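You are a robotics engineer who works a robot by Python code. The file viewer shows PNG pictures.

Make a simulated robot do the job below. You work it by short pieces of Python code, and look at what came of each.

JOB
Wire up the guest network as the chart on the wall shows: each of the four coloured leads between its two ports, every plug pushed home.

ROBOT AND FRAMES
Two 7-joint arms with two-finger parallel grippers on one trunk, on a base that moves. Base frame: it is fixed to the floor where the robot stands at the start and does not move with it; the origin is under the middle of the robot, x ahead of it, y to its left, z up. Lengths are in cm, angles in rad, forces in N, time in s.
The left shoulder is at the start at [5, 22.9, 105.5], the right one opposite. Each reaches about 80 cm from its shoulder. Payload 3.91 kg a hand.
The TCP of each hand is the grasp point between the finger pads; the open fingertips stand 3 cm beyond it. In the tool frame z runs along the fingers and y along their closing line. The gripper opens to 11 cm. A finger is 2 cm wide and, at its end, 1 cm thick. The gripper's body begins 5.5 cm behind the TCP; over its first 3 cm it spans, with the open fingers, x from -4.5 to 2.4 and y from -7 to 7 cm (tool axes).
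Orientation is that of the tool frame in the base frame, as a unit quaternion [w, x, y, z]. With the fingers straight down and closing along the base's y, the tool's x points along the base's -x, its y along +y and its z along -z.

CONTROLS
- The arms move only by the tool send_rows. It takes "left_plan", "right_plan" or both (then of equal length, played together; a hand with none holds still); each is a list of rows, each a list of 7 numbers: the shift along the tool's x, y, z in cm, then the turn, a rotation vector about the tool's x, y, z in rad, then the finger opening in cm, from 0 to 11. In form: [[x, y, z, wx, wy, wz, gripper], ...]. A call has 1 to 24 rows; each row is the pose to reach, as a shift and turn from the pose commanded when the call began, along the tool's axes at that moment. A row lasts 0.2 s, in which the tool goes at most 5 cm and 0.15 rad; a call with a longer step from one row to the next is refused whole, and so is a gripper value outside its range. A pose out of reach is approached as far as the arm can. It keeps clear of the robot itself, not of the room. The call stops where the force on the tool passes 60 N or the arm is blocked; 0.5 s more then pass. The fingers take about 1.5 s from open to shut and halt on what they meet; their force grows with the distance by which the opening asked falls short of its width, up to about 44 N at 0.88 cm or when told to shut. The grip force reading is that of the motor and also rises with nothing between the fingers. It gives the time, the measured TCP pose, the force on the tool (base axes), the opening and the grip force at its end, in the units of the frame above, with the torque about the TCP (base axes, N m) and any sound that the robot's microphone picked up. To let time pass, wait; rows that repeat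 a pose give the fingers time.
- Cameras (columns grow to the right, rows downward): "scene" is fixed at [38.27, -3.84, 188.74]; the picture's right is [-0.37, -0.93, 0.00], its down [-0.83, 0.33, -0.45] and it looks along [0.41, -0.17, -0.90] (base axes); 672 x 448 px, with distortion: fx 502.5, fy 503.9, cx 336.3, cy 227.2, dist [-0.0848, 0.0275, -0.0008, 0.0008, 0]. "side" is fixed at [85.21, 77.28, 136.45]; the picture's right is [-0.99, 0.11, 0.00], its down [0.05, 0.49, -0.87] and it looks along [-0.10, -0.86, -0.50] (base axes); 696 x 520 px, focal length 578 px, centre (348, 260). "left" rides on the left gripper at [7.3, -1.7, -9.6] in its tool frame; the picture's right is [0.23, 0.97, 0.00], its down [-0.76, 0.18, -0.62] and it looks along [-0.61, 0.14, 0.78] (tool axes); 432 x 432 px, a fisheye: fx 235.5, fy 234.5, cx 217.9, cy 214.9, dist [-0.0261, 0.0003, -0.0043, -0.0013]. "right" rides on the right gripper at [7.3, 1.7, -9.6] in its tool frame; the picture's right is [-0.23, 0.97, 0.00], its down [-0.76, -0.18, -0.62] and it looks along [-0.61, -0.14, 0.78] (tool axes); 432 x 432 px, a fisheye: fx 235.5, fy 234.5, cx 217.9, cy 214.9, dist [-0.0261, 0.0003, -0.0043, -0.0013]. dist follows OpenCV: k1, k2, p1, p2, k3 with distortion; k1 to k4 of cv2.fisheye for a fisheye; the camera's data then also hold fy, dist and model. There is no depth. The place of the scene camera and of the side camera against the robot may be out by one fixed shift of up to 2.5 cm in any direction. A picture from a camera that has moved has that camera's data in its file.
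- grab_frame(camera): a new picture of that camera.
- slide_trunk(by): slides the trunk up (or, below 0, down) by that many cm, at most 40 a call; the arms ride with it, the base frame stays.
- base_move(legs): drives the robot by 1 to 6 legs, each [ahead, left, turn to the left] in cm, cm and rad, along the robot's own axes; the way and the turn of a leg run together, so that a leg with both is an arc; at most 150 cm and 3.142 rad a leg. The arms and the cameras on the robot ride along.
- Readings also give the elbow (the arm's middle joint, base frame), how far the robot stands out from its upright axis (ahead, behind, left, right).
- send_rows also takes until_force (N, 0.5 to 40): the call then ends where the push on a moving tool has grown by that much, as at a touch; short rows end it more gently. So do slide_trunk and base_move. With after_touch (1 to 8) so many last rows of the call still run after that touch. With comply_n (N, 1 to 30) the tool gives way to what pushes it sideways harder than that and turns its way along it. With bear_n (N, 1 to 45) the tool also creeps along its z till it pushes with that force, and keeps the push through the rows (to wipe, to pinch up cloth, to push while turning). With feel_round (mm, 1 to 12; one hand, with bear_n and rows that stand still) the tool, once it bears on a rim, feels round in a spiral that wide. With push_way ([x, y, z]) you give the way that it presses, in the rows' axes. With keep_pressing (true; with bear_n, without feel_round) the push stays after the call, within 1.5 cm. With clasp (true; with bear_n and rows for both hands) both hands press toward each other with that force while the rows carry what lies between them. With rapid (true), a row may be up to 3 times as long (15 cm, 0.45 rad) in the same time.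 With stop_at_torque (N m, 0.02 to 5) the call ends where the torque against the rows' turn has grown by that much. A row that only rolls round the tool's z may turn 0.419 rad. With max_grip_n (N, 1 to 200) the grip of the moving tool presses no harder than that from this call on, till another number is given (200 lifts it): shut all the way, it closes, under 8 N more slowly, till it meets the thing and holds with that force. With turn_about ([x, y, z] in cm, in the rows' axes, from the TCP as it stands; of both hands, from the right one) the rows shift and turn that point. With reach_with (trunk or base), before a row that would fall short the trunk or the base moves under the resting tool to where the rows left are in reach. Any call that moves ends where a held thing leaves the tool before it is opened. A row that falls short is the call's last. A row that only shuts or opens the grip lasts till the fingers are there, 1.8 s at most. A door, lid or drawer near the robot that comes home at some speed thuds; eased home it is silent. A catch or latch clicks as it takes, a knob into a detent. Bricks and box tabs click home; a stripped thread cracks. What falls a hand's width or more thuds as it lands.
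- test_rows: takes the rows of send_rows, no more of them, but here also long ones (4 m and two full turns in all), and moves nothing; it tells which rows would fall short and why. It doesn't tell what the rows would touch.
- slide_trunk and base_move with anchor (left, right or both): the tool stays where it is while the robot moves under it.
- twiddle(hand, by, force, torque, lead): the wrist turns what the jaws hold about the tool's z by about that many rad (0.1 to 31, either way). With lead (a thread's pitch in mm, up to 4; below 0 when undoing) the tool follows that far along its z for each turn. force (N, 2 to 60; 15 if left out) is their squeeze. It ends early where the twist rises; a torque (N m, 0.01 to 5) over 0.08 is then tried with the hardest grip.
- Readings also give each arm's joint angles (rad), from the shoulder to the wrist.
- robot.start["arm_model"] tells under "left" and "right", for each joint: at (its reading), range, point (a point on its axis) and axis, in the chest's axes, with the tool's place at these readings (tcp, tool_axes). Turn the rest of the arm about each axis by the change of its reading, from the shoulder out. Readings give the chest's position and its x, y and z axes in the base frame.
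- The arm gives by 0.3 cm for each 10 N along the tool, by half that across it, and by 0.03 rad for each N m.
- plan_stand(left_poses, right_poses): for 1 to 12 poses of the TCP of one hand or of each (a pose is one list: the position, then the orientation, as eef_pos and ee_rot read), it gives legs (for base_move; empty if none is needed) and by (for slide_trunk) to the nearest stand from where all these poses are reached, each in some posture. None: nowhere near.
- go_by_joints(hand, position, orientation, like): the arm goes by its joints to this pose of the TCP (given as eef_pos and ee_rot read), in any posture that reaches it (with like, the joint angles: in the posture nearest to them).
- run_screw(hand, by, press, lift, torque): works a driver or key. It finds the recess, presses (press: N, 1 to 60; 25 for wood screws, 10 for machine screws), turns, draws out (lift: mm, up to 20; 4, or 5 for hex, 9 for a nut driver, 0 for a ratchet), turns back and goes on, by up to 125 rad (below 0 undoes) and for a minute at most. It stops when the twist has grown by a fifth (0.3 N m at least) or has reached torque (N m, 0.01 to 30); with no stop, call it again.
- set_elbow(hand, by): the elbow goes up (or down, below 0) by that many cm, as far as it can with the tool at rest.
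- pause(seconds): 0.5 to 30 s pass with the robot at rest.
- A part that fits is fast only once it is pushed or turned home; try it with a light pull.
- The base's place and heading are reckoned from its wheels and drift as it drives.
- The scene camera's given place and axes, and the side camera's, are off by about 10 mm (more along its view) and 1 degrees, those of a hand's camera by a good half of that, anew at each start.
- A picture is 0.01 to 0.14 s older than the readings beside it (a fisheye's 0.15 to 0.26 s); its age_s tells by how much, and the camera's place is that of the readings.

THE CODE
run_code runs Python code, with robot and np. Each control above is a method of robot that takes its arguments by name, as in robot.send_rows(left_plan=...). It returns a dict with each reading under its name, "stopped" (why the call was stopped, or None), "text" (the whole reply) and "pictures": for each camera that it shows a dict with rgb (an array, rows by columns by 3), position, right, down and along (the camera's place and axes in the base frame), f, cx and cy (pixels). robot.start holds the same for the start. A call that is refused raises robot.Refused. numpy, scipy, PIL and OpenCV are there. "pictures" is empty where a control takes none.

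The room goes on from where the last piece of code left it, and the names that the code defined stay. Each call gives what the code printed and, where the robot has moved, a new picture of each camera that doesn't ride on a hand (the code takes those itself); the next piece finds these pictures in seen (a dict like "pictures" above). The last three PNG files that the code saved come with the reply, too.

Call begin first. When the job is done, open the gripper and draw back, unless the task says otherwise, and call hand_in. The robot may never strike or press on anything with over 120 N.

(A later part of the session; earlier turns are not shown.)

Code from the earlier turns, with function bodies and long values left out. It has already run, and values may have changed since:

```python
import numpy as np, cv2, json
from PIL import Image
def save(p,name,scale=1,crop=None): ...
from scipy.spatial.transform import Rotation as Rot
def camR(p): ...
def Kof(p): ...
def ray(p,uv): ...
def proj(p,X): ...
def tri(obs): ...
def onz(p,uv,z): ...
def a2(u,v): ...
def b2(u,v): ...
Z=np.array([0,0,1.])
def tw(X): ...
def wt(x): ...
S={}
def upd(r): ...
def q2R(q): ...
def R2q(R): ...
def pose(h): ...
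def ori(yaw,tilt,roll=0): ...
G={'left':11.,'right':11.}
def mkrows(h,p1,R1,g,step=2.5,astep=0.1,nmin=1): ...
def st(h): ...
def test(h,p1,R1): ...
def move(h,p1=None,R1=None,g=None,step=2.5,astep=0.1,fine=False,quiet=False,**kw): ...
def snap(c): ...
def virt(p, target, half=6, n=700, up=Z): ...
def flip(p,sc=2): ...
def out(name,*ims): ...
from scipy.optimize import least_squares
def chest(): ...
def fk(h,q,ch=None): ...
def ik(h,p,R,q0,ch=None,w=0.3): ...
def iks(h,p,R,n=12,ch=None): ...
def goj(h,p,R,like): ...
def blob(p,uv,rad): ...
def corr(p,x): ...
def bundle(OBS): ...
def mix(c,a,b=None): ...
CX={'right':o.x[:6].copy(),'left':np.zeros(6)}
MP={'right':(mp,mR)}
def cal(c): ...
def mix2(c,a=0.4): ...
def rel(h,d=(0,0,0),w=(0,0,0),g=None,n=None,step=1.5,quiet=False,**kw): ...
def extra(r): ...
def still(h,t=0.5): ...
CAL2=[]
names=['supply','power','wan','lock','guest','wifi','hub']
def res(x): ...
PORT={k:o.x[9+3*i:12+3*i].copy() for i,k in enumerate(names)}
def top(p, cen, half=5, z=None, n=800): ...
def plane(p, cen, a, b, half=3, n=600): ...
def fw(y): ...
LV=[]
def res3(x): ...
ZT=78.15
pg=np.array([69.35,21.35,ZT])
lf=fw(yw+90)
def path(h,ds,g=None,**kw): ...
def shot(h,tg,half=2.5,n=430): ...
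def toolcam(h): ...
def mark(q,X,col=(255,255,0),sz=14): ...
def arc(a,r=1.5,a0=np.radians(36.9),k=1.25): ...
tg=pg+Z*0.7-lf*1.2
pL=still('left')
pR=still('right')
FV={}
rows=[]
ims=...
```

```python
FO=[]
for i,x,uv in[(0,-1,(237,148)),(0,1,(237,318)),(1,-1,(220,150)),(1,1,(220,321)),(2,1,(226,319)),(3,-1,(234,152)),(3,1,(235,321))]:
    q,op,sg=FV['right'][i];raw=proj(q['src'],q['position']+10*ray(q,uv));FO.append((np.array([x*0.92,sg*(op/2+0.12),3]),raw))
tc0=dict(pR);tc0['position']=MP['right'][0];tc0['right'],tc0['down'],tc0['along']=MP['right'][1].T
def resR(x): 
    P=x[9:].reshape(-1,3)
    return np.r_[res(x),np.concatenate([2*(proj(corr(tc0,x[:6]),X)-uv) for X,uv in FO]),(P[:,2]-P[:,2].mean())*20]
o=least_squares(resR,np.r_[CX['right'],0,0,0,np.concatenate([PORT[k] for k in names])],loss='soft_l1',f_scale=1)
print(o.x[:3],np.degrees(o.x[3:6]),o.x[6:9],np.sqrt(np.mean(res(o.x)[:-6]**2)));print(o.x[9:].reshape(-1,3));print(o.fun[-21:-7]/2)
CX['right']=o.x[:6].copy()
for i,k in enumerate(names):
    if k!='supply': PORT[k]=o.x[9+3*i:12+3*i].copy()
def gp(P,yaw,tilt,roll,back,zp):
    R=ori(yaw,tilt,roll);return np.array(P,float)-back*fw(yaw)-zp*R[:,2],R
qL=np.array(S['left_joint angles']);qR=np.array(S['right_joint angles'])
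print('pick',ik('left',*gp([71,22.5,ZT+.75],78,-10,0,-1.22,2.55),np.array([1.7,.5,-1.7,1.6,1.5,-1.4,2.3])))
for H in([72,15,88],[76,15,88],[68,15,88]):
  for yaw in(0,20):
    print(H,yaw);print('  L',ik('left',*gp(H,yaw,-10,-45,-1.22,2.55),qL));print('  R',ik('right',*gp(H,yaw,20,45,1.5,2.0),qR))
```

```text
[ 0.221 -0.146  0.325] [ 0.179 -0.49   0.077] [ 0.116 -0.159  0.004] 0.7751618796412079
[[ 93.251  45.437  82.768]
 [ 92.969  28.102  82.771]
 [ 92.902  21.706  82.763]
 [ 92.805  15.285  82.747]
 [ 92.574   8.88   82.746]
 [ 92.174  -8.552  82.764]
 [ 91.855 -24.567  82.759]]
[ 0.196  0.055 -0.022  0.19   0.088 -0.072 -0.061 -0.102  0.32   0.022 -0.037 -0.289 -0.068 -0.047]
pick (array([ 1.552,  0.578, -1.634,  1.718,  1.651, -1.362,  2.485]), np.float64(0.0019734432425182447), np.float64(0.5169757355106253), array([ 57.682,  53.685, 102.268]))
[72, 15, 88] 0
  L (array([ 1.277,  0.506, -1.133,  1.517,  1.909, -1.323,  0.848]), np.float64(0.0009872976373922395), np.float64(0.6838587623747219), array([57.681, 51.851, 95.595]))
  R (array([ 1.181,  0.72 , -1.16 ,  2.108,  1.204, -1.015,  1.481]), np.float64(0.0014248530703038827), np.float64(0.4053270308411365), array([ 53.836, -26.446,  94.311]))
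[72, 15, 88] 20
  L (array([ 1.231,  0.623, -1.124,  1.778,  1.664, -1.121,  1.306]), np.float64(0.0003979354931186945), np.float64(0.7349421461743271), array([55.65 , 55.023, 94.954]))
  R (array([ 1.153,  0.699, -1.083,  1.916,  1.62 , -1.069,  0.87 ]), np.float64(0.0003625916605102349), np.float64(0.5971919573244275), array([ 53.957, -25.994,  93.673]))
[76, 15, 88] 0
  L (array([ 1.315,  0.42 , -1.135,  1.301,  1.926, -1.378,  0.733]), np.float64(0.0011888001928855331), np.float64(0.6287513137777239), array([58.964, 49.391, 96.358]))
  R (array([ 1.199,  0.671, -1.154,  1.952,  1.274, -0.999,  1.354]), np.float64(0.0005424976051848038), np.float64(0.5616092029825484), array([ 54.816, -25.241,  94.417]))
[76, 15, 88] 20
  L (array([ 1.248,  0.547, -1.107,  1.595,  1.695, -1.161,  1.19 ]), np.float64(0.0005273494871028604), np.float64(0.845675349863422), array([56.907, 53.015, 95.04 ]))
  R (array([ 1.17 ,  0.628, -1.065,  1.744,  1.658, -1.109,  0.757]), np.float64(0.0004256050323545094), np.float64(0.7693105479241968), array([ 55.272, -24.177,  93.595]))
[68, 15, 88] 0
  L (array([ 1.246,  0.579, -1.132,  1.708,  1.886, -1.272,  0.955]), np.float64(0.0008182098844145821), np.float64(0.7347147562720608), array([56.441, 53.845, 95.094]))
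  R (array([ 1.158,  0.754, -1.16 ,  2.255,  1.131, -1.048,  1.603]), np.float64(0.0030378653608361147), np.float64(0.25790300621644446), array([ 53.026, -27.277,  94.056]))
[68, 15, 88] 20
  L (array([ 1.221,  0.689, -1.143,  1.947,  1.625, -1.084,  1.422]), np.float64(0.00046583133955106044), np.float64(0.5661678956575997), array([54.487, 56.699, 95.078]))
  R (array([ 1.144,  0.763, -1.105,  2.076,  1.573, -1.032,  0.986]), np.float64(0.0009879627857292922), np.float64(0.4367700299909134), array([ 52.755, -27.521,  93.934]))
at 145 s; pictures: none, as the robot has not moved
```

```python
from scipy.optimize import minimize
BL,BW,BH,NL,NW,NH=2.45,1.5,1.2,1.3,1.17,0.8
def boxpts(x0,x1,w,h,r=0.0):
    P=[]
    for x,sx in((x0,-1),(x1,1)):
        for sy in(-1,1):
            for sz in(-1,1):
                if r==0:P.append([x,sy*w/2,sz*h/2])
                else:P+=[[x,sy*(w/2-r),sz*(h/2-r)],[x-sx*r,sy*w/2,sz*(h/2-r)],[x-sx*r,sy*(w/2-r),sz*h/2],[x-sx*r*.42,sy*(w/2-r*.42),sz*(h/2-r*.42)]]
    return np.array(P)
def cyl(x0,x1,r0,r1):
    a=np.linspace(0,2*np.pi,16,endpoint=False)
    return np.r_[np.c_[np.full(16,x0),r0*np.cos(a),r0*np.sin(a)],np.c_[np.full(16,x1),r1*np.cos(a),r1*np.sin(a)]]
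BOOT=boxpts(-BL,0,BW,BH,0.12);REL=cyl(-BL-0.9,-BL,0.26,0.36);NOSE=np.r_[boxpts(0,NL-0.15,NW,NH,0.05),boxpts(0,NL,NW-0.25,NH-0.25)]
def prot(yaw,pitch=0,roll=0): return Rot.from_euler('ZYX',[yaw,-pitch,roll],degrees=True).as_matrix()
def pin(q,X):
    c=(X-q['position'])@camR(q);return np.c_[q['f']*c[:,0]/c[:,2]+q['cx'],q['f']*c[:,1]/c[:,2]+q['cy']]
def sil(q,parts,P,R):
    m=np.zeros(q['rgb'].shape[:2],np.uint8)
    for pt in parts: cv2.fillConvexPoly(m,cv2.convexHull(np.round(pin(q,pt@R.T+P)*16).astype(np.int32)),255,cv2.LINE_AA,4)
    return m/255.
def cmask(im,col):
    f=cv2.GaussianBlur(im.astype(np.float32),(0,0),1.5);r_,g_,b_=f[...,0],f[...,1],f[...,2];s_=r_+g_+b_+12
    if col=='green':v=((g_-r_)/s_-0.02)/0.1
    elif col=='blue':v=((b_-r_)/s_-0.10)/0.1
    elif col=='yellow':v=((g_-b_)/s_-0.19)/0.08
    else:v=(150-s_)/60
    return np.clip(v+0.5,0,1)
def draw(q,P,R,parts=None):
    im=q['rgb'].copy()
    for pt,col in zip(parts or[BOOT,NOSE],[(255,255,255),(255,80,255),(0,255,255)]):
        cv2.polylines(im,[cv2.convexHull(np.round(pin(q,pt@R.T+P)*16).astype(np.int32))],True,col,1,cv2.LINE_AA,4)
    return im
def fit_table(c,P,yaw,col,roll=90,hz=0.75,parts=None,dparts=None):
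    parts=parts or[BOOT,REL]
    x=np.array([P[0],P[1],yaw/20.])
    for it in range(2):
        P=np.array([x[0],x[1],ZT+hz]);q=virt(c,P-fw(x[2]*20)*1.0,3,400,up=-c['tool'][1][:,0]);M=cmask(q['rgb'],col)
        roi=cv2.dilate(sil(q,parts[:1],P,prot(x[2]*20,0,roll)),np.ones((61 if it==0 else 41,)*2))
        f=lambda x:(np.abs(sil(q,parts,np.array([x[0],x[1],ZT+hz]),prot(x[2]*20,0,roll))-M)*roi).sum()
        o=minimize(f,x,method='Nelder-Mead',options=dict(initial_simplex=np.r_[[x],x+0.3*np.eye(3)],xatol=0.005,fatol=1));x=o.x
    P=np.array([x[0],x[1],ZT+hz]);print('plug',P,'yaw %.1f cost %.2f'%(x[2]*20,o.fun/sil(q,parts,P,prot(x[2]*20,0,roll)).sum()))
    return P,x[2]*20,draw(q,P,prot(x[2]*20,0,roll),dparts)
move('left',[70,38,92],ori(35,5))
p,R=gp([70.6,22.3,ZT+.75],78,-10,0,-1.22,2.55)
move('left',p+Z*3,R,g=3.0,fine=True)
c=cal(still('left'));P,yw,im=fit_table(c,[70.6,22.3],78,'green');out('a.png',flip(c,1)[:400],im)
```

```text
left p [70.126 37.918 92.06 ] yaw 35.1 tilt 4.8 roll 0.5 F [-0.121 -0.256  0.3  ] open 3.52 gf 0.0 j [ 1.85  0.88 -1.65  1.88  1.69 -1.66  1.61] elb [ 51.  61. 109.] stop None
left p [71.005 23.771 84.47 ] yaw 78.2 tilt -10.2 roll 0.2 F [ 0.256 -0.121  0.6  ] open 3.03 gf 0.2 j [ 1.66  0.58 -1.68  1.73  1.75 -1.36  2.5 ] elb [ 58.  54. 105.] stop None
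plug [70.752 22.204 78.9  ] yaw 74.5 cost 0.11
at 150 s; pictures: scene, side, a.png
```

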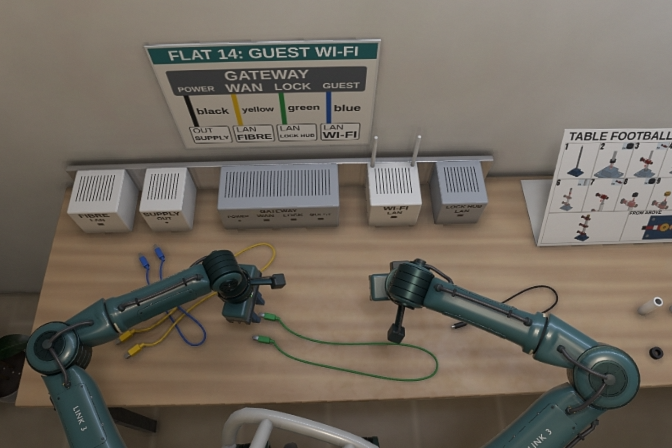

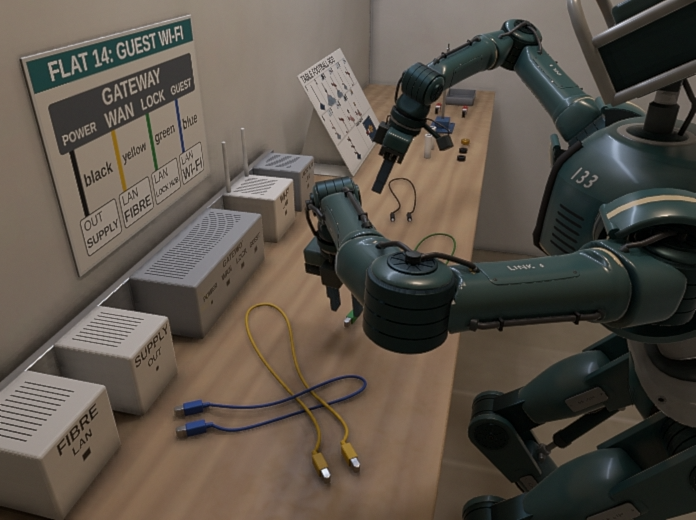

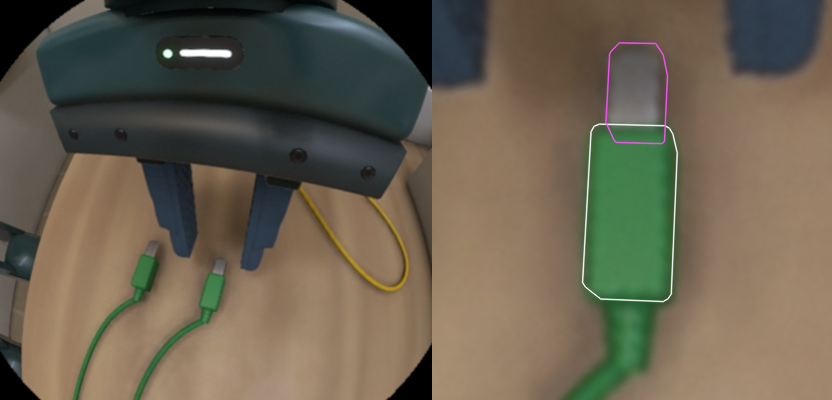

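```python
def calt(c): return corr(mix2(c,1.0),CX[c['cam']])
AT,AB,AZ=-10,-1.2,2.5
def approachA(h,P,yw,col,g=2.6,**kw):
    p,R=gp(P,yw,AT,0,AB,AZ)
    move(h,p+Z*1.2,R,g=g,step=1,quiet=True)
    c=calt(still(h));P,yw,im1=fit_table(c,P,yw,col,**kw);p,R=gp(P,yw,AT,0,AB,AZ)
    move(h,p,R,step=0.5)
    c=calt(still(h));P,yw,im2=fit_table(c,P,yw,col,**kw);p,R=gp(P,yw,AT,0,AB,AZ)
    d=p-pose(h)[0];print('left to go (fwd,left,up)',np.round([d@fw(yw),d@fw(yw+90),d[2]],2))
    return P,yw,np.hstack([im1,im2])
P,yw,im=approachA('left',P,yw,'green');out('a.png',im)
```

```text
plug [70.715 22.363 78.9  ] yaw 74.4 cost 0.10
left p [71.09  23.802 81.38 ] yaw 74.4 tilt -10.0 roll -0.4 F [-1.001 -0.466  0.5  ] open 2.59 gf 0.1 j [ 1.64  0.57 -1.73  1.72  1.72 -1.31  2.42] elb [ 58.  53. 104.] stop None
plug [70.733 22.301 78.9  ] yaw 73.8 cost 0.10
left to go (fwd,left,up) [ 0.07 -0.08 -0.02]
at 153 s; pictures: scene, side, a.png
```

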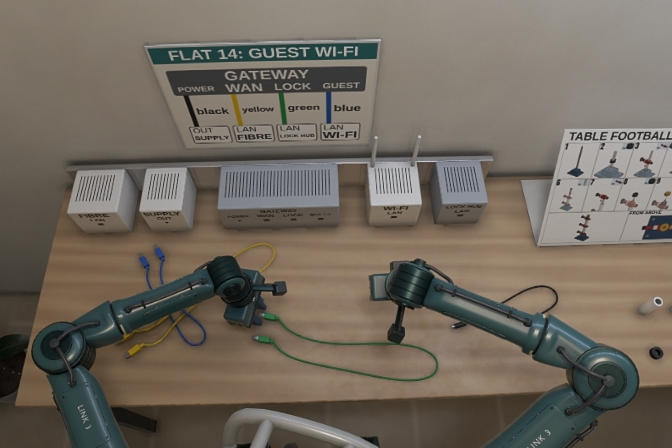

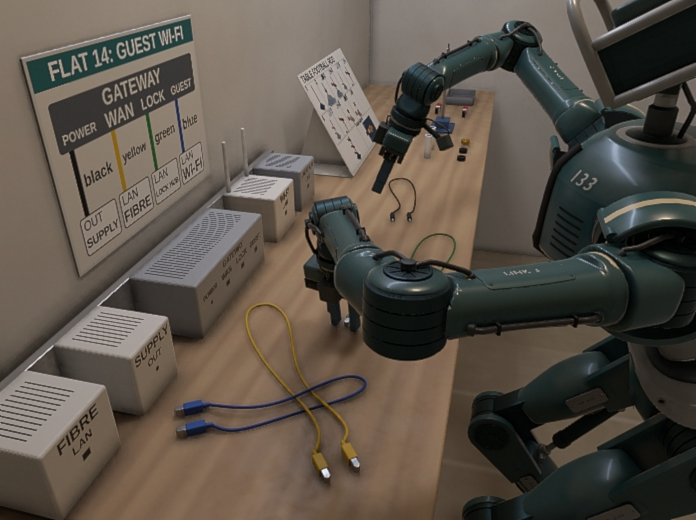

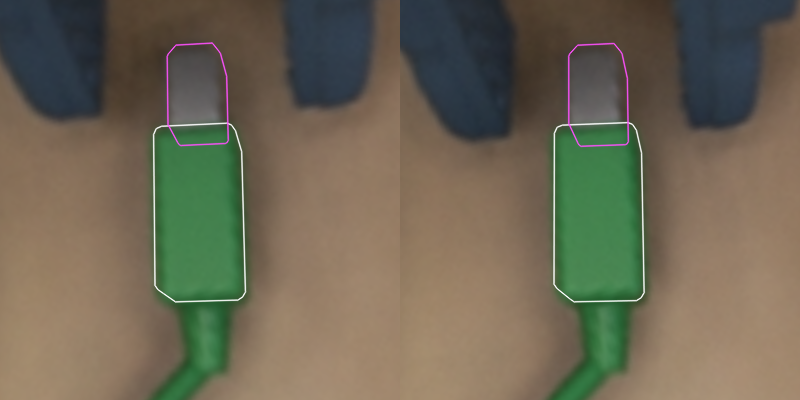

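```python
def grip(h,g,**kw):
    G[h]=g;r=upd(robot.send_rows(**{h+'_plan':[[0,0,0,0,0,0,float(g)]]*2},**kw));extra(r);st(h)
def inhand(h,P,R):
    p,Rt=pose(h);return Rt.T@(P-p),Rt.T@R
def held(h):
    p,Rt=pose(h);return p+Rt@HOLD[h][0],Rt@HOLD[h][1]
def toolfor(h,P,R):
    Rt=R@HOLD[h][1].T;return np.array(P,float)-Rt@HOLD[h][0],Rt
HOLD={}
HOLD['left']=inhand('left',P,prot(yw,0,90));HOLD['left'][0][1]=0
grip('left',1.3);grip('left',0,max_grip_n=35)
rel('left',Z*4,step=1)
c=calt(still('left'));Ph,Rh=held('left');q=virt(c,Ph,3,400,up=-c['tool'][1][:,0]);out('a.png',draw(q,Ph,Rh),flip(c,1)[:400])
H=np.array([75,15,89.]);HY=15
print(test('left',*toolfor('left',H,prot(HY,0,90-45))))
```

```text
left p [71.092 23.824 81.39 ] yaw 74.4 tilt -10.0 roll -0.4 F [ 0.06   0.128 -0.9  ] open 1.33 gf 0.0 j [ 1.64  0.57 -1.73  1.72  1.72 -1.31  2.42] elb [ 58.  53. 104.] stop None
left p [71.096 23.815 81.38 ] yaw 74.4 tilt -10.0 roll -0.4 F [-0.256  0.121  0.1  ] open 0.67 gf 38.7 j [ 1.64  0.57 -1.73  1.72  1.72 -1.31  2.42] elb [ 58.  53. 104.] stop None
left p [71.375 24.043 85.45 ] yaw 74.5 tilt -9.9 roll -0.3 F [ 0.463  0.485 -0.5  ] open 0.67 gf 38.3 j [ 1.7   0.57 -1.68  1.71  1.78 -1.38  2.42] elb [ 58.  53. 105.] stop None
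every row is in reach
at 156 s; pictures: scene, side, a.png
```

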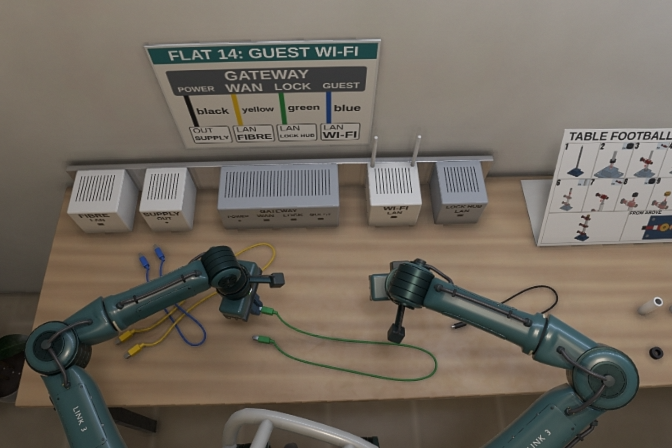

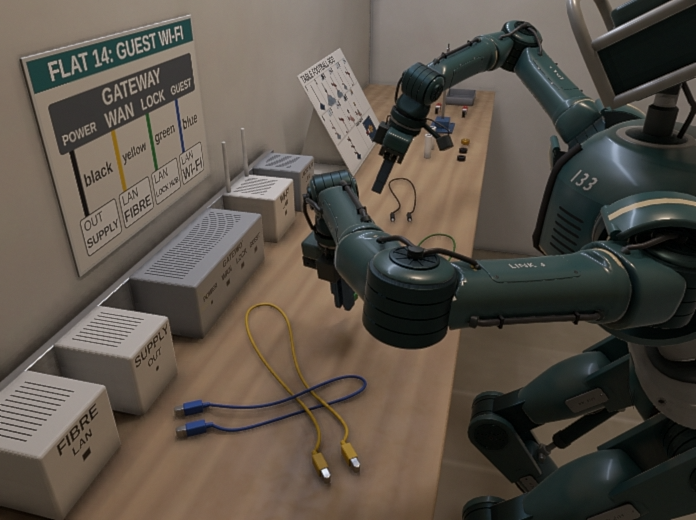

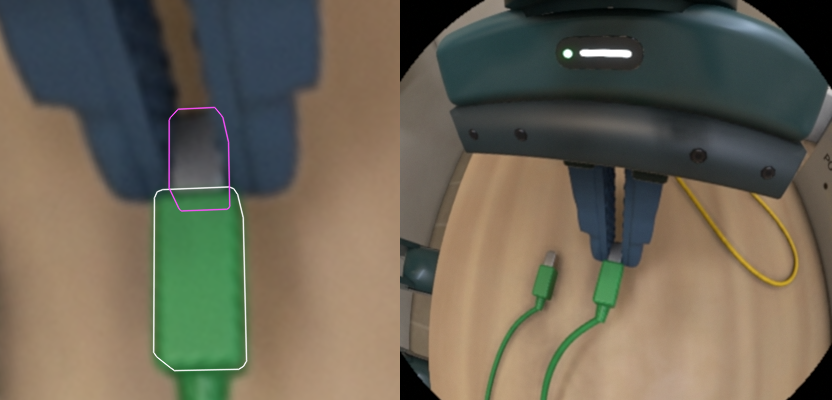

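```python
HOLD['left']=(HOLD['left'][0],ori(0,AT).T@prot(0,0,90))
move('left',*toolfor('left',H,prot(HY,0,45)),step=1.5,astep=0.08,fine=True)
Ph,Rh=held('left');print(Ph,Rot.from_matrix(Rh).as_euler('ZYX',degrees=True))
BT,BB,BZ=20,1.55,2.0
def poseB(P,R):
    # R: plug frame with its z pointing to the taking hand
    Rt=R@ori(0,BT);return P-BB*R[:,0]-BZ*Rt[:,2],Rt
pB,RB=poseB(Ph,Rh)
print(test('right',pB-7*RB[:,2],RB))
move('right',pB-7*RB[:,2],RB,g=4,fine=True)
print(test('right',pB,RB))
c=calt(still('right'));q=virt(c,Ph,3,430,up=-c['tool'][1][:,0]);out('a.png',draw(q,Ph,Rh),flip(c,1)[:430],flip(snap('left'),1)[:430])
```

```text
left p [75.946 17.036 90.83 ] yaw 15.4 tilt -14.7 roll -45.0 F [ 0.007 -0.316 -0.3  ] open 0.67 gf 38.7 j [ 1.46  0.6  -1.37  1.58  1.96 -1.05  1.06] elb [ 57.  54. 100.] stop None
[74.882 14.932 89.087] [15.068  0.356 44.955]
every row is in reach
right p [72.213  7.883 95.29 ] yaw 14.7 tilt 26.6 roll 45.4 F [-0.444  0.053 -0.2  ] open 4.0 gf 0.1 j [ 1.87  0.88 -1.79  1.9   2.17 -0.76  0.69] elb [ 51. -30. 109.] stop None
every row is in reach
at 164 s; pictures: scene, side, a.png
```

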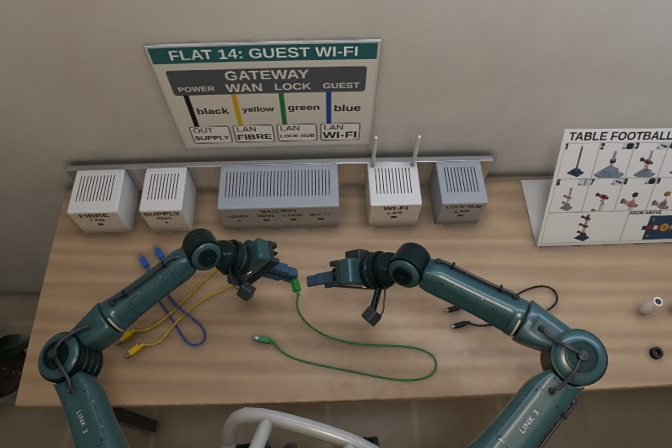

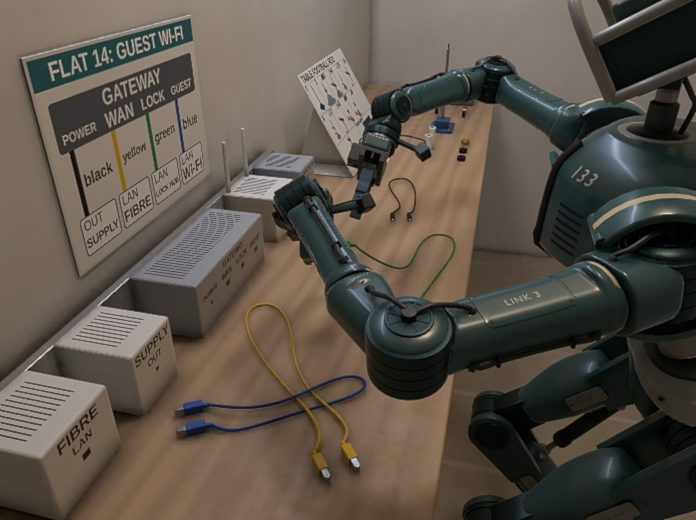

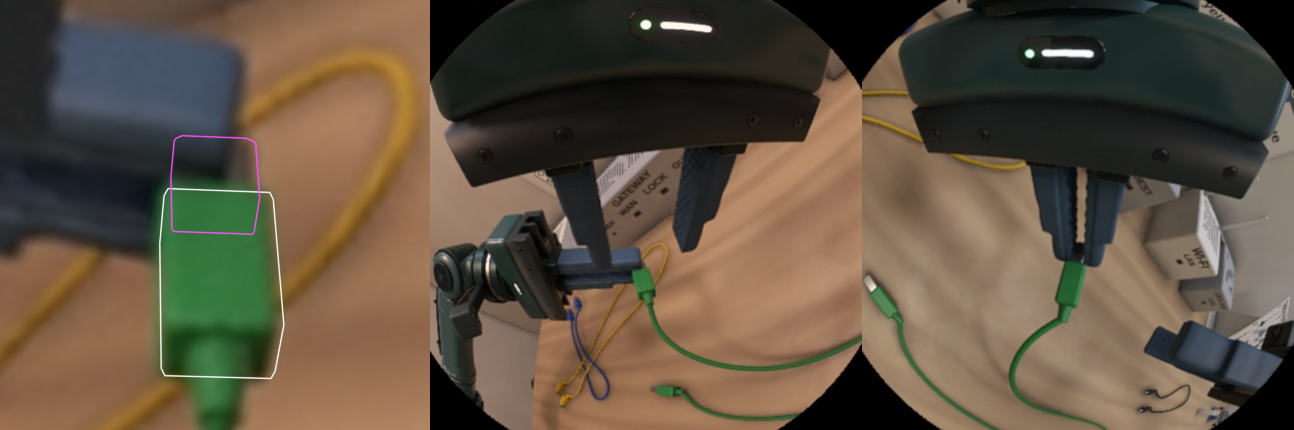

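```python
def fit_held(c,P,R,col,free=(0,1),parts=None,n=400):
    # shift the plug along its own axes (0..2) or turn it (3..5) to fit the outline; dark finger pixels are left out
    parts=parts or[BOOT,REL]
    q=virt(c,P-R[:,0]*0.7,3,n,up=-c['tool'][1][:,0]);M=cmask(q['rgb'],col)
    roi=cv2.dilate(sil(q,parts[:1],P,R),np.ones((41,41)))
    def PR(x):
        v=np.zeros(6);v[list(free)]=x;return P+R@v[:3],R@Rot.from_rotvec(v[3:]*0.3).as_matrix()
    f=lambda x:(np.abs(sil(q,parts,*PR(x))-M)*roi).sum()
    x=np.zeros(len(free));o=minimize(f,x,method='Nelder-Mead',options=dict(initial_simplex=np.r_[[x],x+0.15*np.eye(len(x))],xatol=0.005,fatol=1))
    P2,R2=PR(o.x);print('fit shift',o.x,'cost %.2f'%(o.fun/sil(q,parts,P2,R2).sum()));return P2,R2,draw(q,P2,R2)
move('right',pB-2.2*RB[:,2],RB,g=3.0,step=1,until_force=4)
c=calt(still('right'));P2,R2,im1=fit_held(c,Ph,Rh,'green')
pB,RB=poseB(P2,R2)
move('right',pB,RB,step=0.5,until_force=4)
c=calt(still('right'));P2,R2,im2=fit_held(c,P2,R2,'green');pB,RB=poseB(P2,R2);print('to go',R2.T@(pB-pose('right')[0]))
cl=calt(snap('left'));out('a.png',im1,im2,draw(virt(cl,Ph,3,400,up=-cl['tool'][1][:,0]),Ph,Rh));st('left')
```

```text
right p [72.602 11.412 91.84 ] yaw 14.7 tilt 26.2 roll 44.7 F [-0.956  0.294  0.1  ] open 2.99 gf 0.1 j [ 1.82  0.77 -1.83  1.87  2.08 -0.66  0.76] elb [ 54. -27. 108.] stop None
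fit shift [-0.081  0.027] cost 0.22
right p [73.13  13.165 90.41 ] yaw 14.7 tilt 26.2 roll 44.7 F [-0.012 -0.854 -0.4  ] open 2.99 gf 0.0 j [ 1.79  0.71 -1.84  1.84  2.05 -0.62  0.78] elb [ 55. -26. 108.] stop None
fit shift [-0.028  0.135] cost 0.20
to go [-0.171  0.08   0.054]
left p [75.958 17.061 90.86 ] yaw 15.4 tilt -14.7 roll -45.0 F [-0.094 -0.034  0.6  ] open 0.67 gf 38.4 j [ 1.44  0.59 -1.34  1.58  1.94 -1.07  1.07] elb [ 57.  54. 100.] stop None
at 169 s; pictures: scene, side, a.png
```

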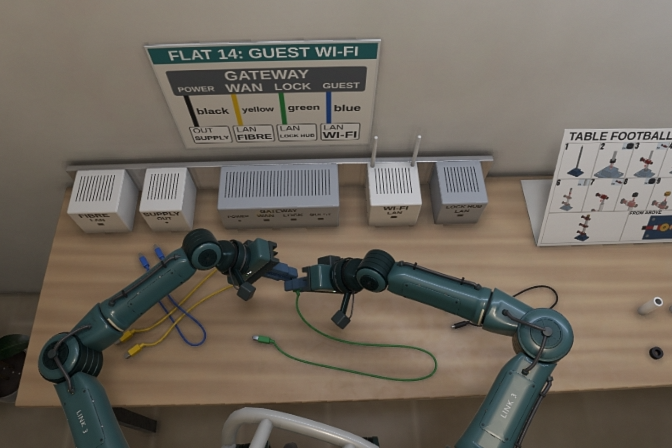

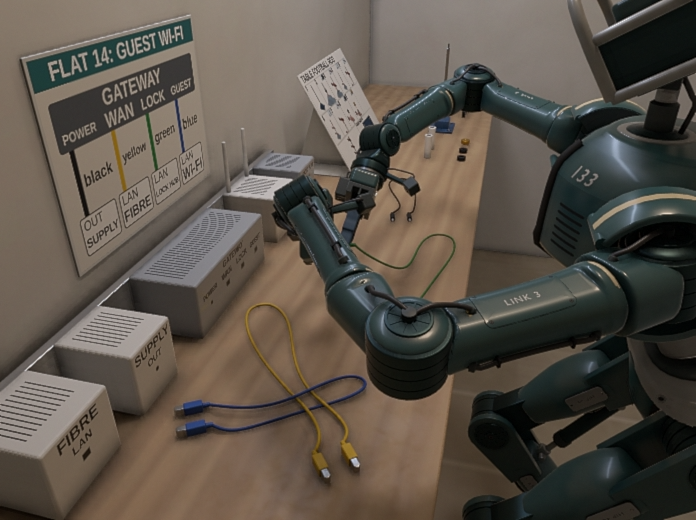

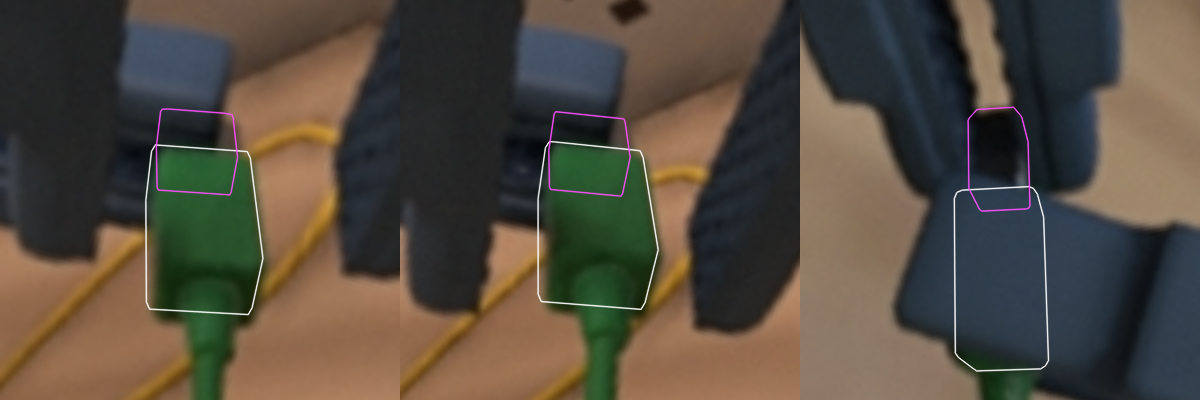

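```python
def cmask(im,col):
    f=cv2.GaussianBlur(im.astype(np.float32),(0,0),1.5);r_,g_,b_=f[...,0],f[...,1],f[...,2];s_=r_+g_+b_+12
    if col=='green':v=((g_-np.maximum(r_,b_))/s_-0.05)/0.08
    elif col=='blue':v=((b_-g_)/s_-0.10)/0.08
    elif col=='yellow':v=((g_-b_)/s_-0.19)/0.08
    else:v=(150-s_)/60
    return np.clip(v+0.5,0,1)
P2,R2,im1=fit_held(c,P2,R2,'green');pB,RB=poseB(P2,R2);d=pB-pose('right')[0];print('to go',R2.T@d)
rel('right',d)
c=calt(still('right'));P2,R2,im2=fit_held(c,P2,R2,'green');pB,RB=poseB(P2,R2);d=pB-pose('right')[0];print('to go',R2.T@d)
out('a.png',im1,im2)
if abs((R2.T@d)[1])<0.13:
    HOLD['right']=(inhand('right',P2,R2)[0]*[1,0,1],ori(0,BT).T)
    grip('right',1.9);grip('right',0,max_grip_n=200);st('left')
    grip('left',2.5);st('right')
    c=calt(still('right'));Ph,Rh=held('right');out('a.png',im1,im2,draw(virt(c,Ph,3,400,up=-c['tool'][1][:,0]),Ph,Rh))
```

```text
fit shift [ 0.005 -0.013] cost 0.12
to go [-0.166  0.067  0.054]
right p [73.17  13.052 90.48 ] yaw 14.8 tilt 26.3 roll 44.7 F [ 0.674 -0.395 -0.2  ] open 2.99 gf 0.1 j [ 1.8   0.71 -1.84  1.85  2.05 -0.62  0.78] elb [ 55. -26. 108.] stop None
fit shift [ 0.01  -0.118] cost 0.12
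to go [-0.038 -0.051  0.012]
right p [72.998 13.117 90.47 ] yaw 14.9 tilt 27.0 roll 44.8 F [0.376 0.135 0.2  ] open 1.91 gf 0.1 j [ 1.8   0.72 -1.85  1.86  2.03 -0.61  0.8 ] elb [ 55. -26. 108.] stop None
right p [73.015 13.07  90.43 ] yaw 14.4 tilt 26.5 roll 44.7 F [-0.339 -1.716  0.1  ] open 1.38 gf 43.9 j [ 1.8   0.72 -1.85  1.86  2.03 -0.61  0.8 ] elb [ 55. -26. 108.] stop None
left p [75.935 17.213 90.87 ] yaw 15.4 tilt -14.7 roll -45.0 F [0.026 0.222 1.1  ] open 0.67 gf 38.6 j [ 1.44  0.59 -1.34  1.58  1.94 -1.07  1.06] elb [57. 54. 99.] stop None
left p [75.945 17.216 90.86 ] yaw 15.4 tilt -14.7 roll -45.0 F [0.813 0.399 0.7  ] open 2.47 gf 0.1 j [ 1.44  0.59 -1.34  1.58  1.94 -1.07  1.06] elb [57. 54. 99.] stop None
right p [72.991 13.136 90.48 ] yaw 14.8 tilt 26.8 roll 44.6 F [-0.685 -0.459 -0.3  ] open 1.38 gf 44.3 j [ 1.8   0.72 -1.85  1.86  2.03 -0.61  0.8 ] elb [ 55. -26. 108.] stop None
at 173 s; pictures: scene, side, a.png
```

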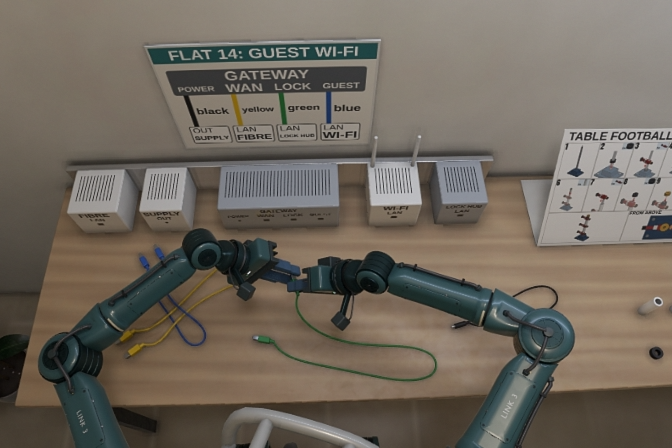

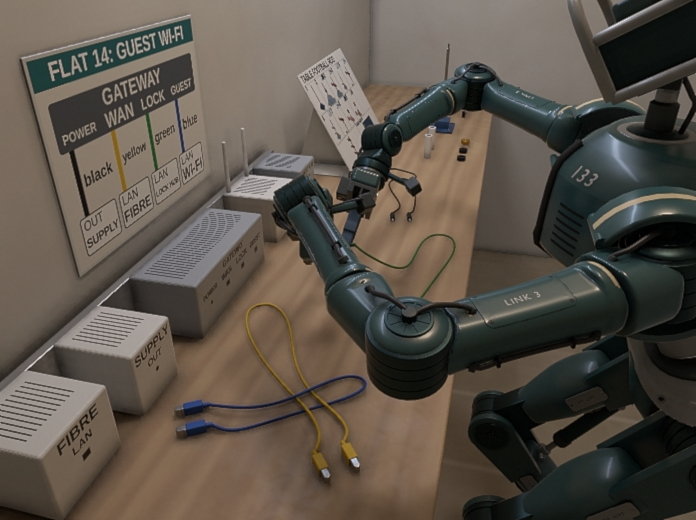

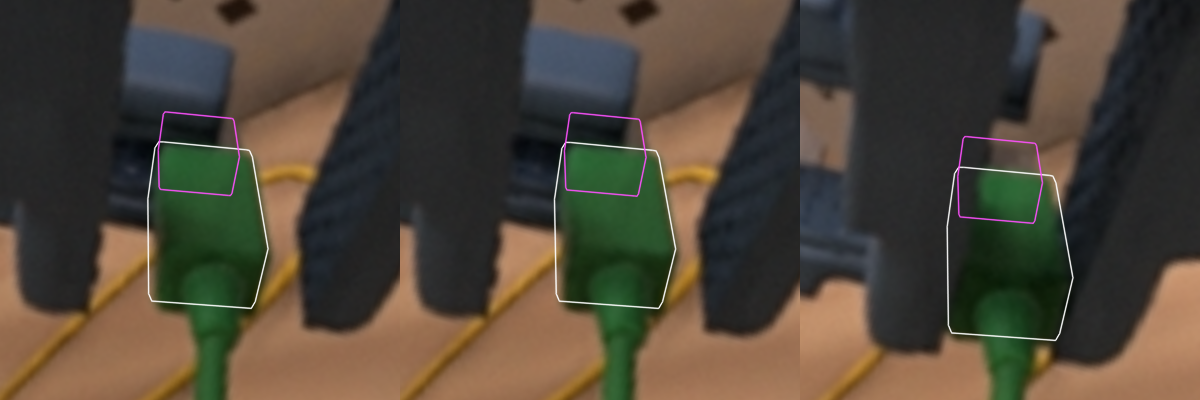

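```python
pA,RA=pose('left')
rel('left',-RA[:,2]*3,step=1)
rel('left',Rh[:,0]*5,step=1.5,g=6)
cl=cal(still('left'));cr=cal(snap('right'));Ph,Rh=held('right')
q=virt(cl,Ph,2,500,up=Rh[:,2]);q2=virt(cr,Ph,2,500,up=Rh[:,2])
out('a.png',draw(q,Ph,Rh),draw(q2,Ph,Rh),q2)
```

```text
left p [76.013 19.302 92.96 ] yaw 15.4 tilt -14.7 roll -45.0 F [-0.282 -0.102  0.1  ] open 2.47 gf 0.0 j [ 1.46  0.64 -1.31  1.59  1.97 -1.12  1.05] elb [ 57.  55. 100.] stop None
left p [80.697 20.551 92.67 ] yaw 15.3 tilt -14.8 roll -44.9 F [ 1.204 -0.098 -0.1  ] open 5.97 gf 0.0 j [ 1.46  0.56 -1.28  1.35  2.01 -1.21  0.9 ] elb [ 58.  53. 100.] stop None
at 176 s; pictures: scene, side, a.png
```

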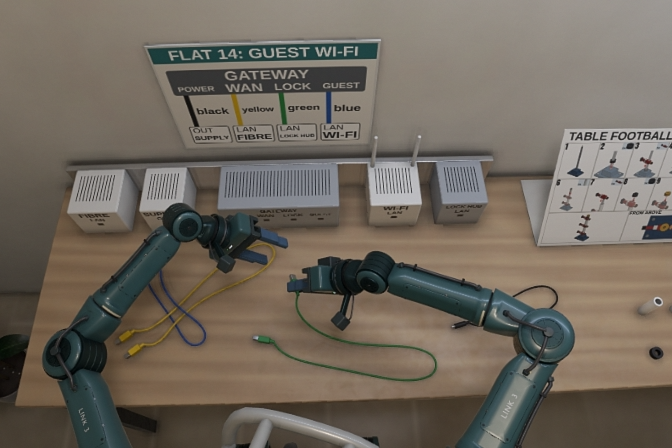

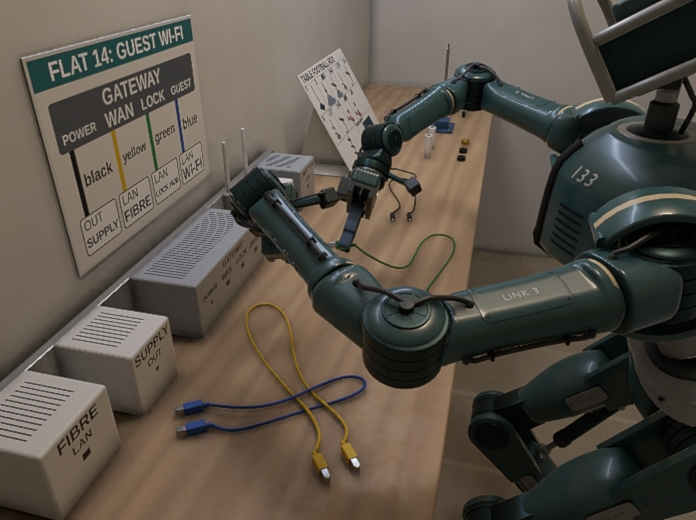

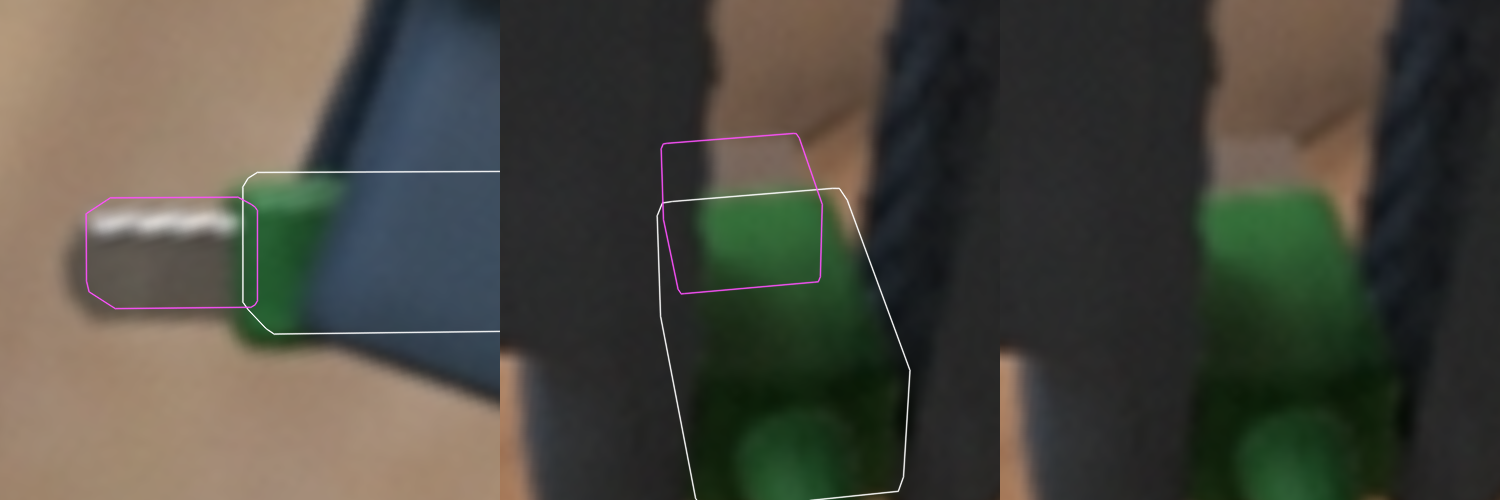

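```python
NL=1.38;NOSE=np.r_[boxpts(0,NL-0.15,NW,NH,0.05),boxpts(0,NL,NW-0.25,NH-0.25)]
move('left',[74,35,96],ori(20,0,-15));move('left',[70,42,96],ori(20,5))
FY=-1.3;FN=fw(FY);FL=fw(FY+90);RP=prot(FY)
move('right',*toolfor('right',[78,5,87],RP),step=1.5,astep=0.08)
move('right',*toolfor('right',PORT['hub']-FN*8+Z*2,RP),step=1.5)
move('right',*toolfor('right',PORT['hub']-FN*(NL+2)+FL*0.5,RP),step=1,fine=True)
def portview(c,k,half=2.2,n=440):
    Ph,Rh=held(c['cam']);q=virt(c,PORT[k],half,n);im=draw(q,Ph,Rh)
    rect=PORT[k]+np.array([[a*0.635*FL+b*0.45*Z] for a,b in[(1,1),(1,-1),(-1,-1),(-1,1)]])[:,0]
    cv2.polylines(im,[np.round(pin(q,rect)*16).astype(np.int32)],True,(255,255,0),1,cv2.LINE_AA,4);return np.hstack([q['rgb'],im])
c=calt(still('right'));out('a.png',portview(c,'hub'))
```

```text
left p [74.064 35.063 96.35 ] yaw 20.1 tilt -0.0 roll -14.9 F [-0.188 -0.068 -0.2  ] open 5.97 gf 0.0 j [ 1.74  0.85 -1.43  1.7   1.81 -1.58  1.23] elb [ 52.  61. 107.] stop None
left p [70.106 42.258 95.98 ] yaw 19.9 tilt 5.0 roll -0.1 F [ 0.478 -0.147 -0.6  ] open 5.97 gf 0.1 j [ 1.8   0.99 -1.48  1.85  1.69 -1.78  1.22] elb [ 49.  63. 107.] stop None
right p [75.721  5.042 88.85 ] yaw -1.3 tilt 20.1 roll 0.1 F [ 0.271 -0.753 -1.1  ] open 1.36 gf 44.1 j [ 2.18  0.42 -2.21  1.82  1.7  -1.01  1.3 ] elb [ 55. -19. 118.] stop None
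right p [ 81.477 -24.407  86.75 ] yaw -1.2 tilt 20.1 roll 0.2 F [-0.376 -0.135  0.7  ] open 1.36 gf 43.8 j [ 2.01  1.05 -2.13  1.51  1.65 -1.09  0.45] elb [ 47. -33. 109.] stop None
right p [ 86.29  -24.079  84.65 ] yaw -1.2 tilt 20.1 roll -0.3 F [-0.229  0.343  0.3  ] open 1.36 gf 43.7 j [ 1.88  0.89 -2.09  1.26  1.71 -1.05  0.36] elb [ 51. -30. 108.] stop None
at 189 s; pictures: scene, side, a.png
```

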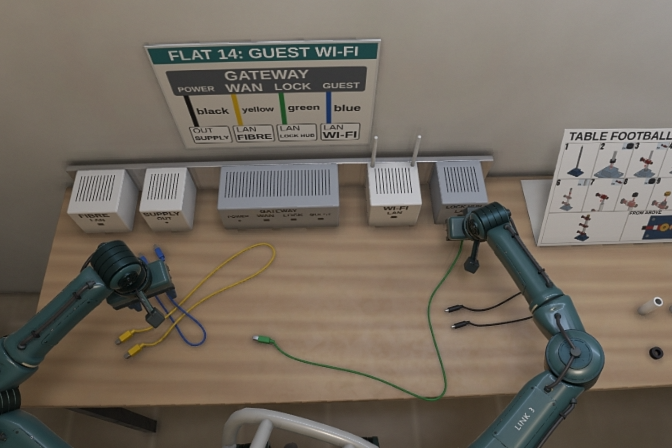

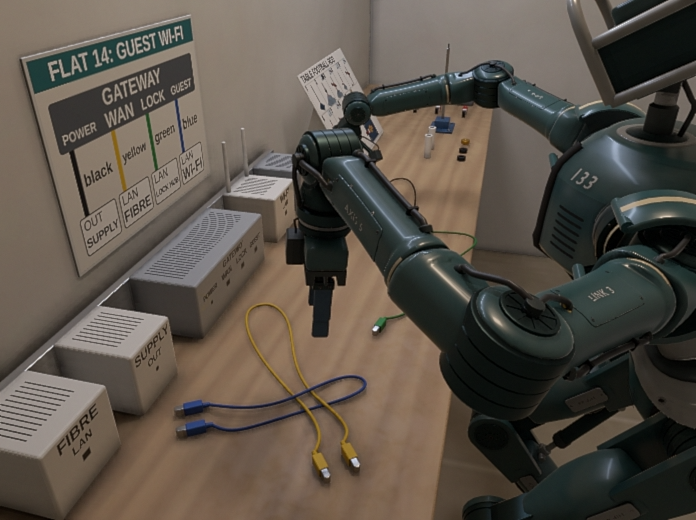

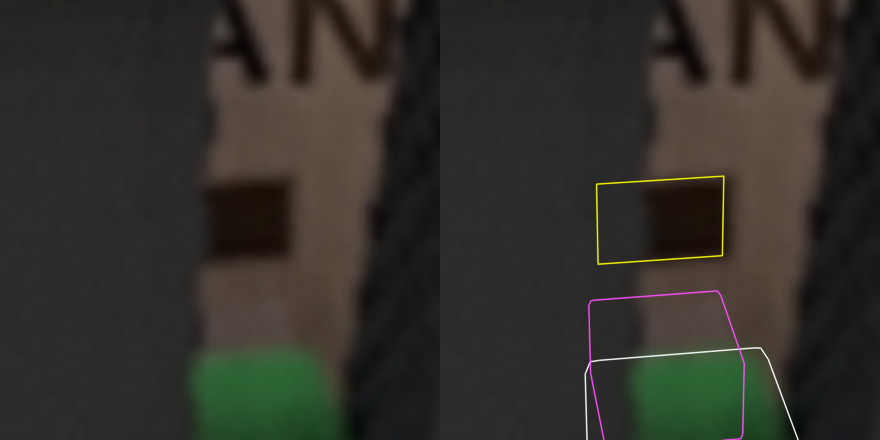

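```python
from scipy.ndimage import gaussian_filter1d
PW,PH=1.27,0.88
def port_edges(c,k):
    # offsets of the port (left, up) from its stored place, by its free side edge and its top and bottom edges
    sg=-1 if c['cam']=='right' else 1
    def prof(P0,d,e,span):
        t=np.linspace(-0.4,0.4,81);X=P0+t[:,None,None]*d+np.linspace(-span,span,9)[None,:,None]*e
        uv=proj(c,X.reshape(-1,3)).reshape(81,9,2).astype(np.float32)
        g=cv2.remap(c['rgb'].astype(np.float32).mean(2),uv[...,0],uv[...,1],cv2.INTER_CUBIC).mean(1)
        dg=np.gradient(gaussian_filter1d(g,4));i=np.argmax(dg);w=np.clip(dg-0.5*dg[i],0,None)*(np.abs(t-t[i])<0.15);return (w*t).sum()/w.sum()
    a=prof(PORT[k]+sg*FL*PW/2,sg*FL,Z,0.15)*sg
    c0=PORT[k]+FL*(a+sg*0.33)
    tp=prof(c0+Z*PH/2,Z,FL,0.13);bt=-prof(c0-Z*PH/2,-Z,FL,0.13)
    print('port offset left %.2f top %.2f bottom %.2f'%(a,tp,bt));return a,tp,bt
def err(h,Pt):
    Ph,Rh=held(h);tip=Ph+Rh[:,0]*NL;d=Pt-tip;e=np.array([d@FN,d@FL,d[2]]);print('tip to port (fwd,left,up)',e,'ypr',Rot.from_matrix(RP.T@Rh).as_euler('ZYX',degrees=True).round(1));return e
a,tp,bt=port_edges(c,'hub');e=err('right',PORT['hub']+FL*a+Z*(tp+bt)/2)
rel('right',FN*(e[0]-0.9)+FL*e[1]+Z*e[2],step=0.4)
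c=calt(still('right'));a,tp,bt=port_edges(c,'hub');e=err('right',PORT['hub']+FL*a+Z*tp)
out('a.png',portview(c,'hub'))
```

```text
port offset left -0.09 top -0.02 bottom -0.03
tip to port (fwd,left,up) [ 1.991 -0.445 -0.036] ypr [ 0.1 -0.1 -0.3]
right p [ 87.325 -24.504  84.65 ] yaw -1.3 tilt 20.0 roll -0.2 F [ 0.184 -1.103  0.7  ] open 1.36 gf 43.9 j [ 1.85  0.87 -2.07  1.19  1.74 -1.05  0.31] elb [ 52. -29. 108.] stop None
port offset left -0.02 top 0.08 bottom 0.11
tip to port (fwd,left,up) [0.966 0.039 0.035] ypr [-0.  -0.1 -0.2]
at 190 s; pictures: scene, side, a.png
```

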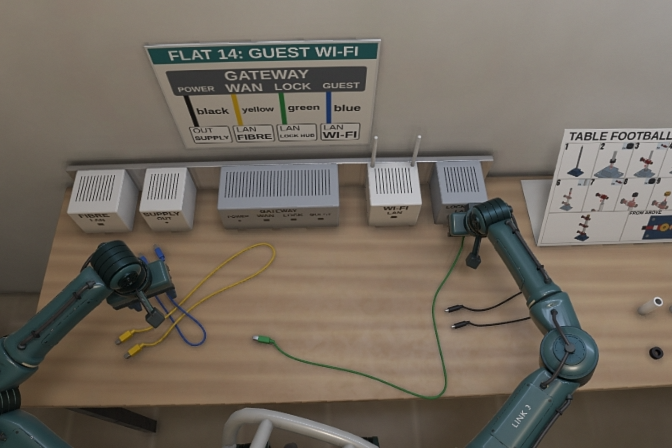

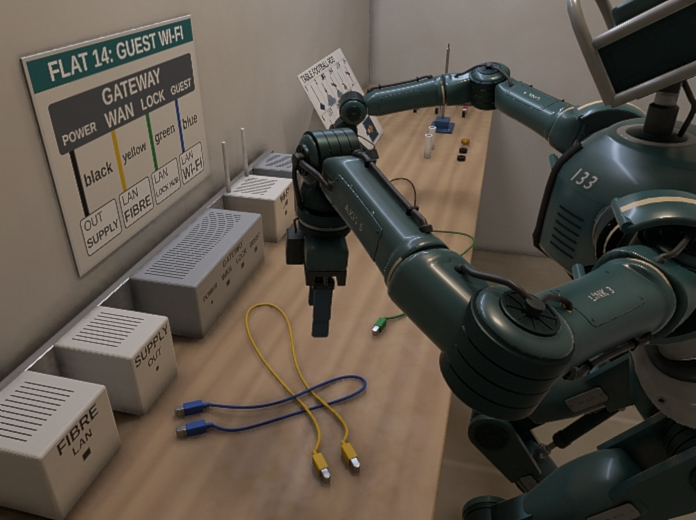

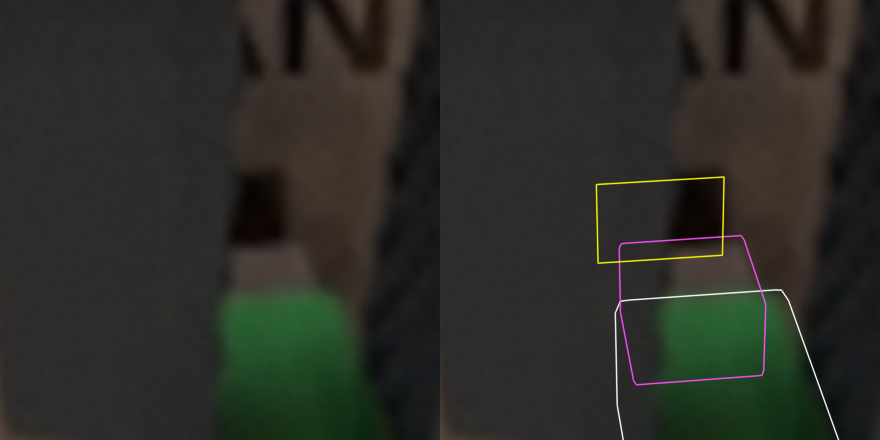

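```python
r=rel('right',FN*2.6+Z*0.05,n=20,until_force=6)
c=calt(still('right'));print('F',tw(S['right_force']),'T',tw(S['right_torque']));e=err('right',PORT['hub']);out('a.png',portview(c,'hub'))
```

```text
>> stopped in row 10 (right hand): the force on the tool changed by as much as was asked; the commanded pose now lies on the row's line, as far along as the tool got
right p [ 88.427 -24.703  84.73 ] yaw -1.3 tilt 20.0 roll -0.2 F [-0.779 -0.493 -0.3  ] open 1.36 gf 44.0 j [ 1.83  0.83 -2.06  1.12  1.76 -1.05  0.28] elb [ 53. -29. 108.] stop stopped in row 10 (right hand): the force on the tool changed by as much as was asked; the commanded pose now lies on the row's line, as far along as the tool got
F [ 0.376  0.135 -0.4  ] T [ 0.038 -0.018  0.   ]
tip to port (fwd,left,up) [-0.155  0.219 -0.107] ypr [-0.   0.  -0.2]
at 193 s; pictures: scene, side, a.png
```

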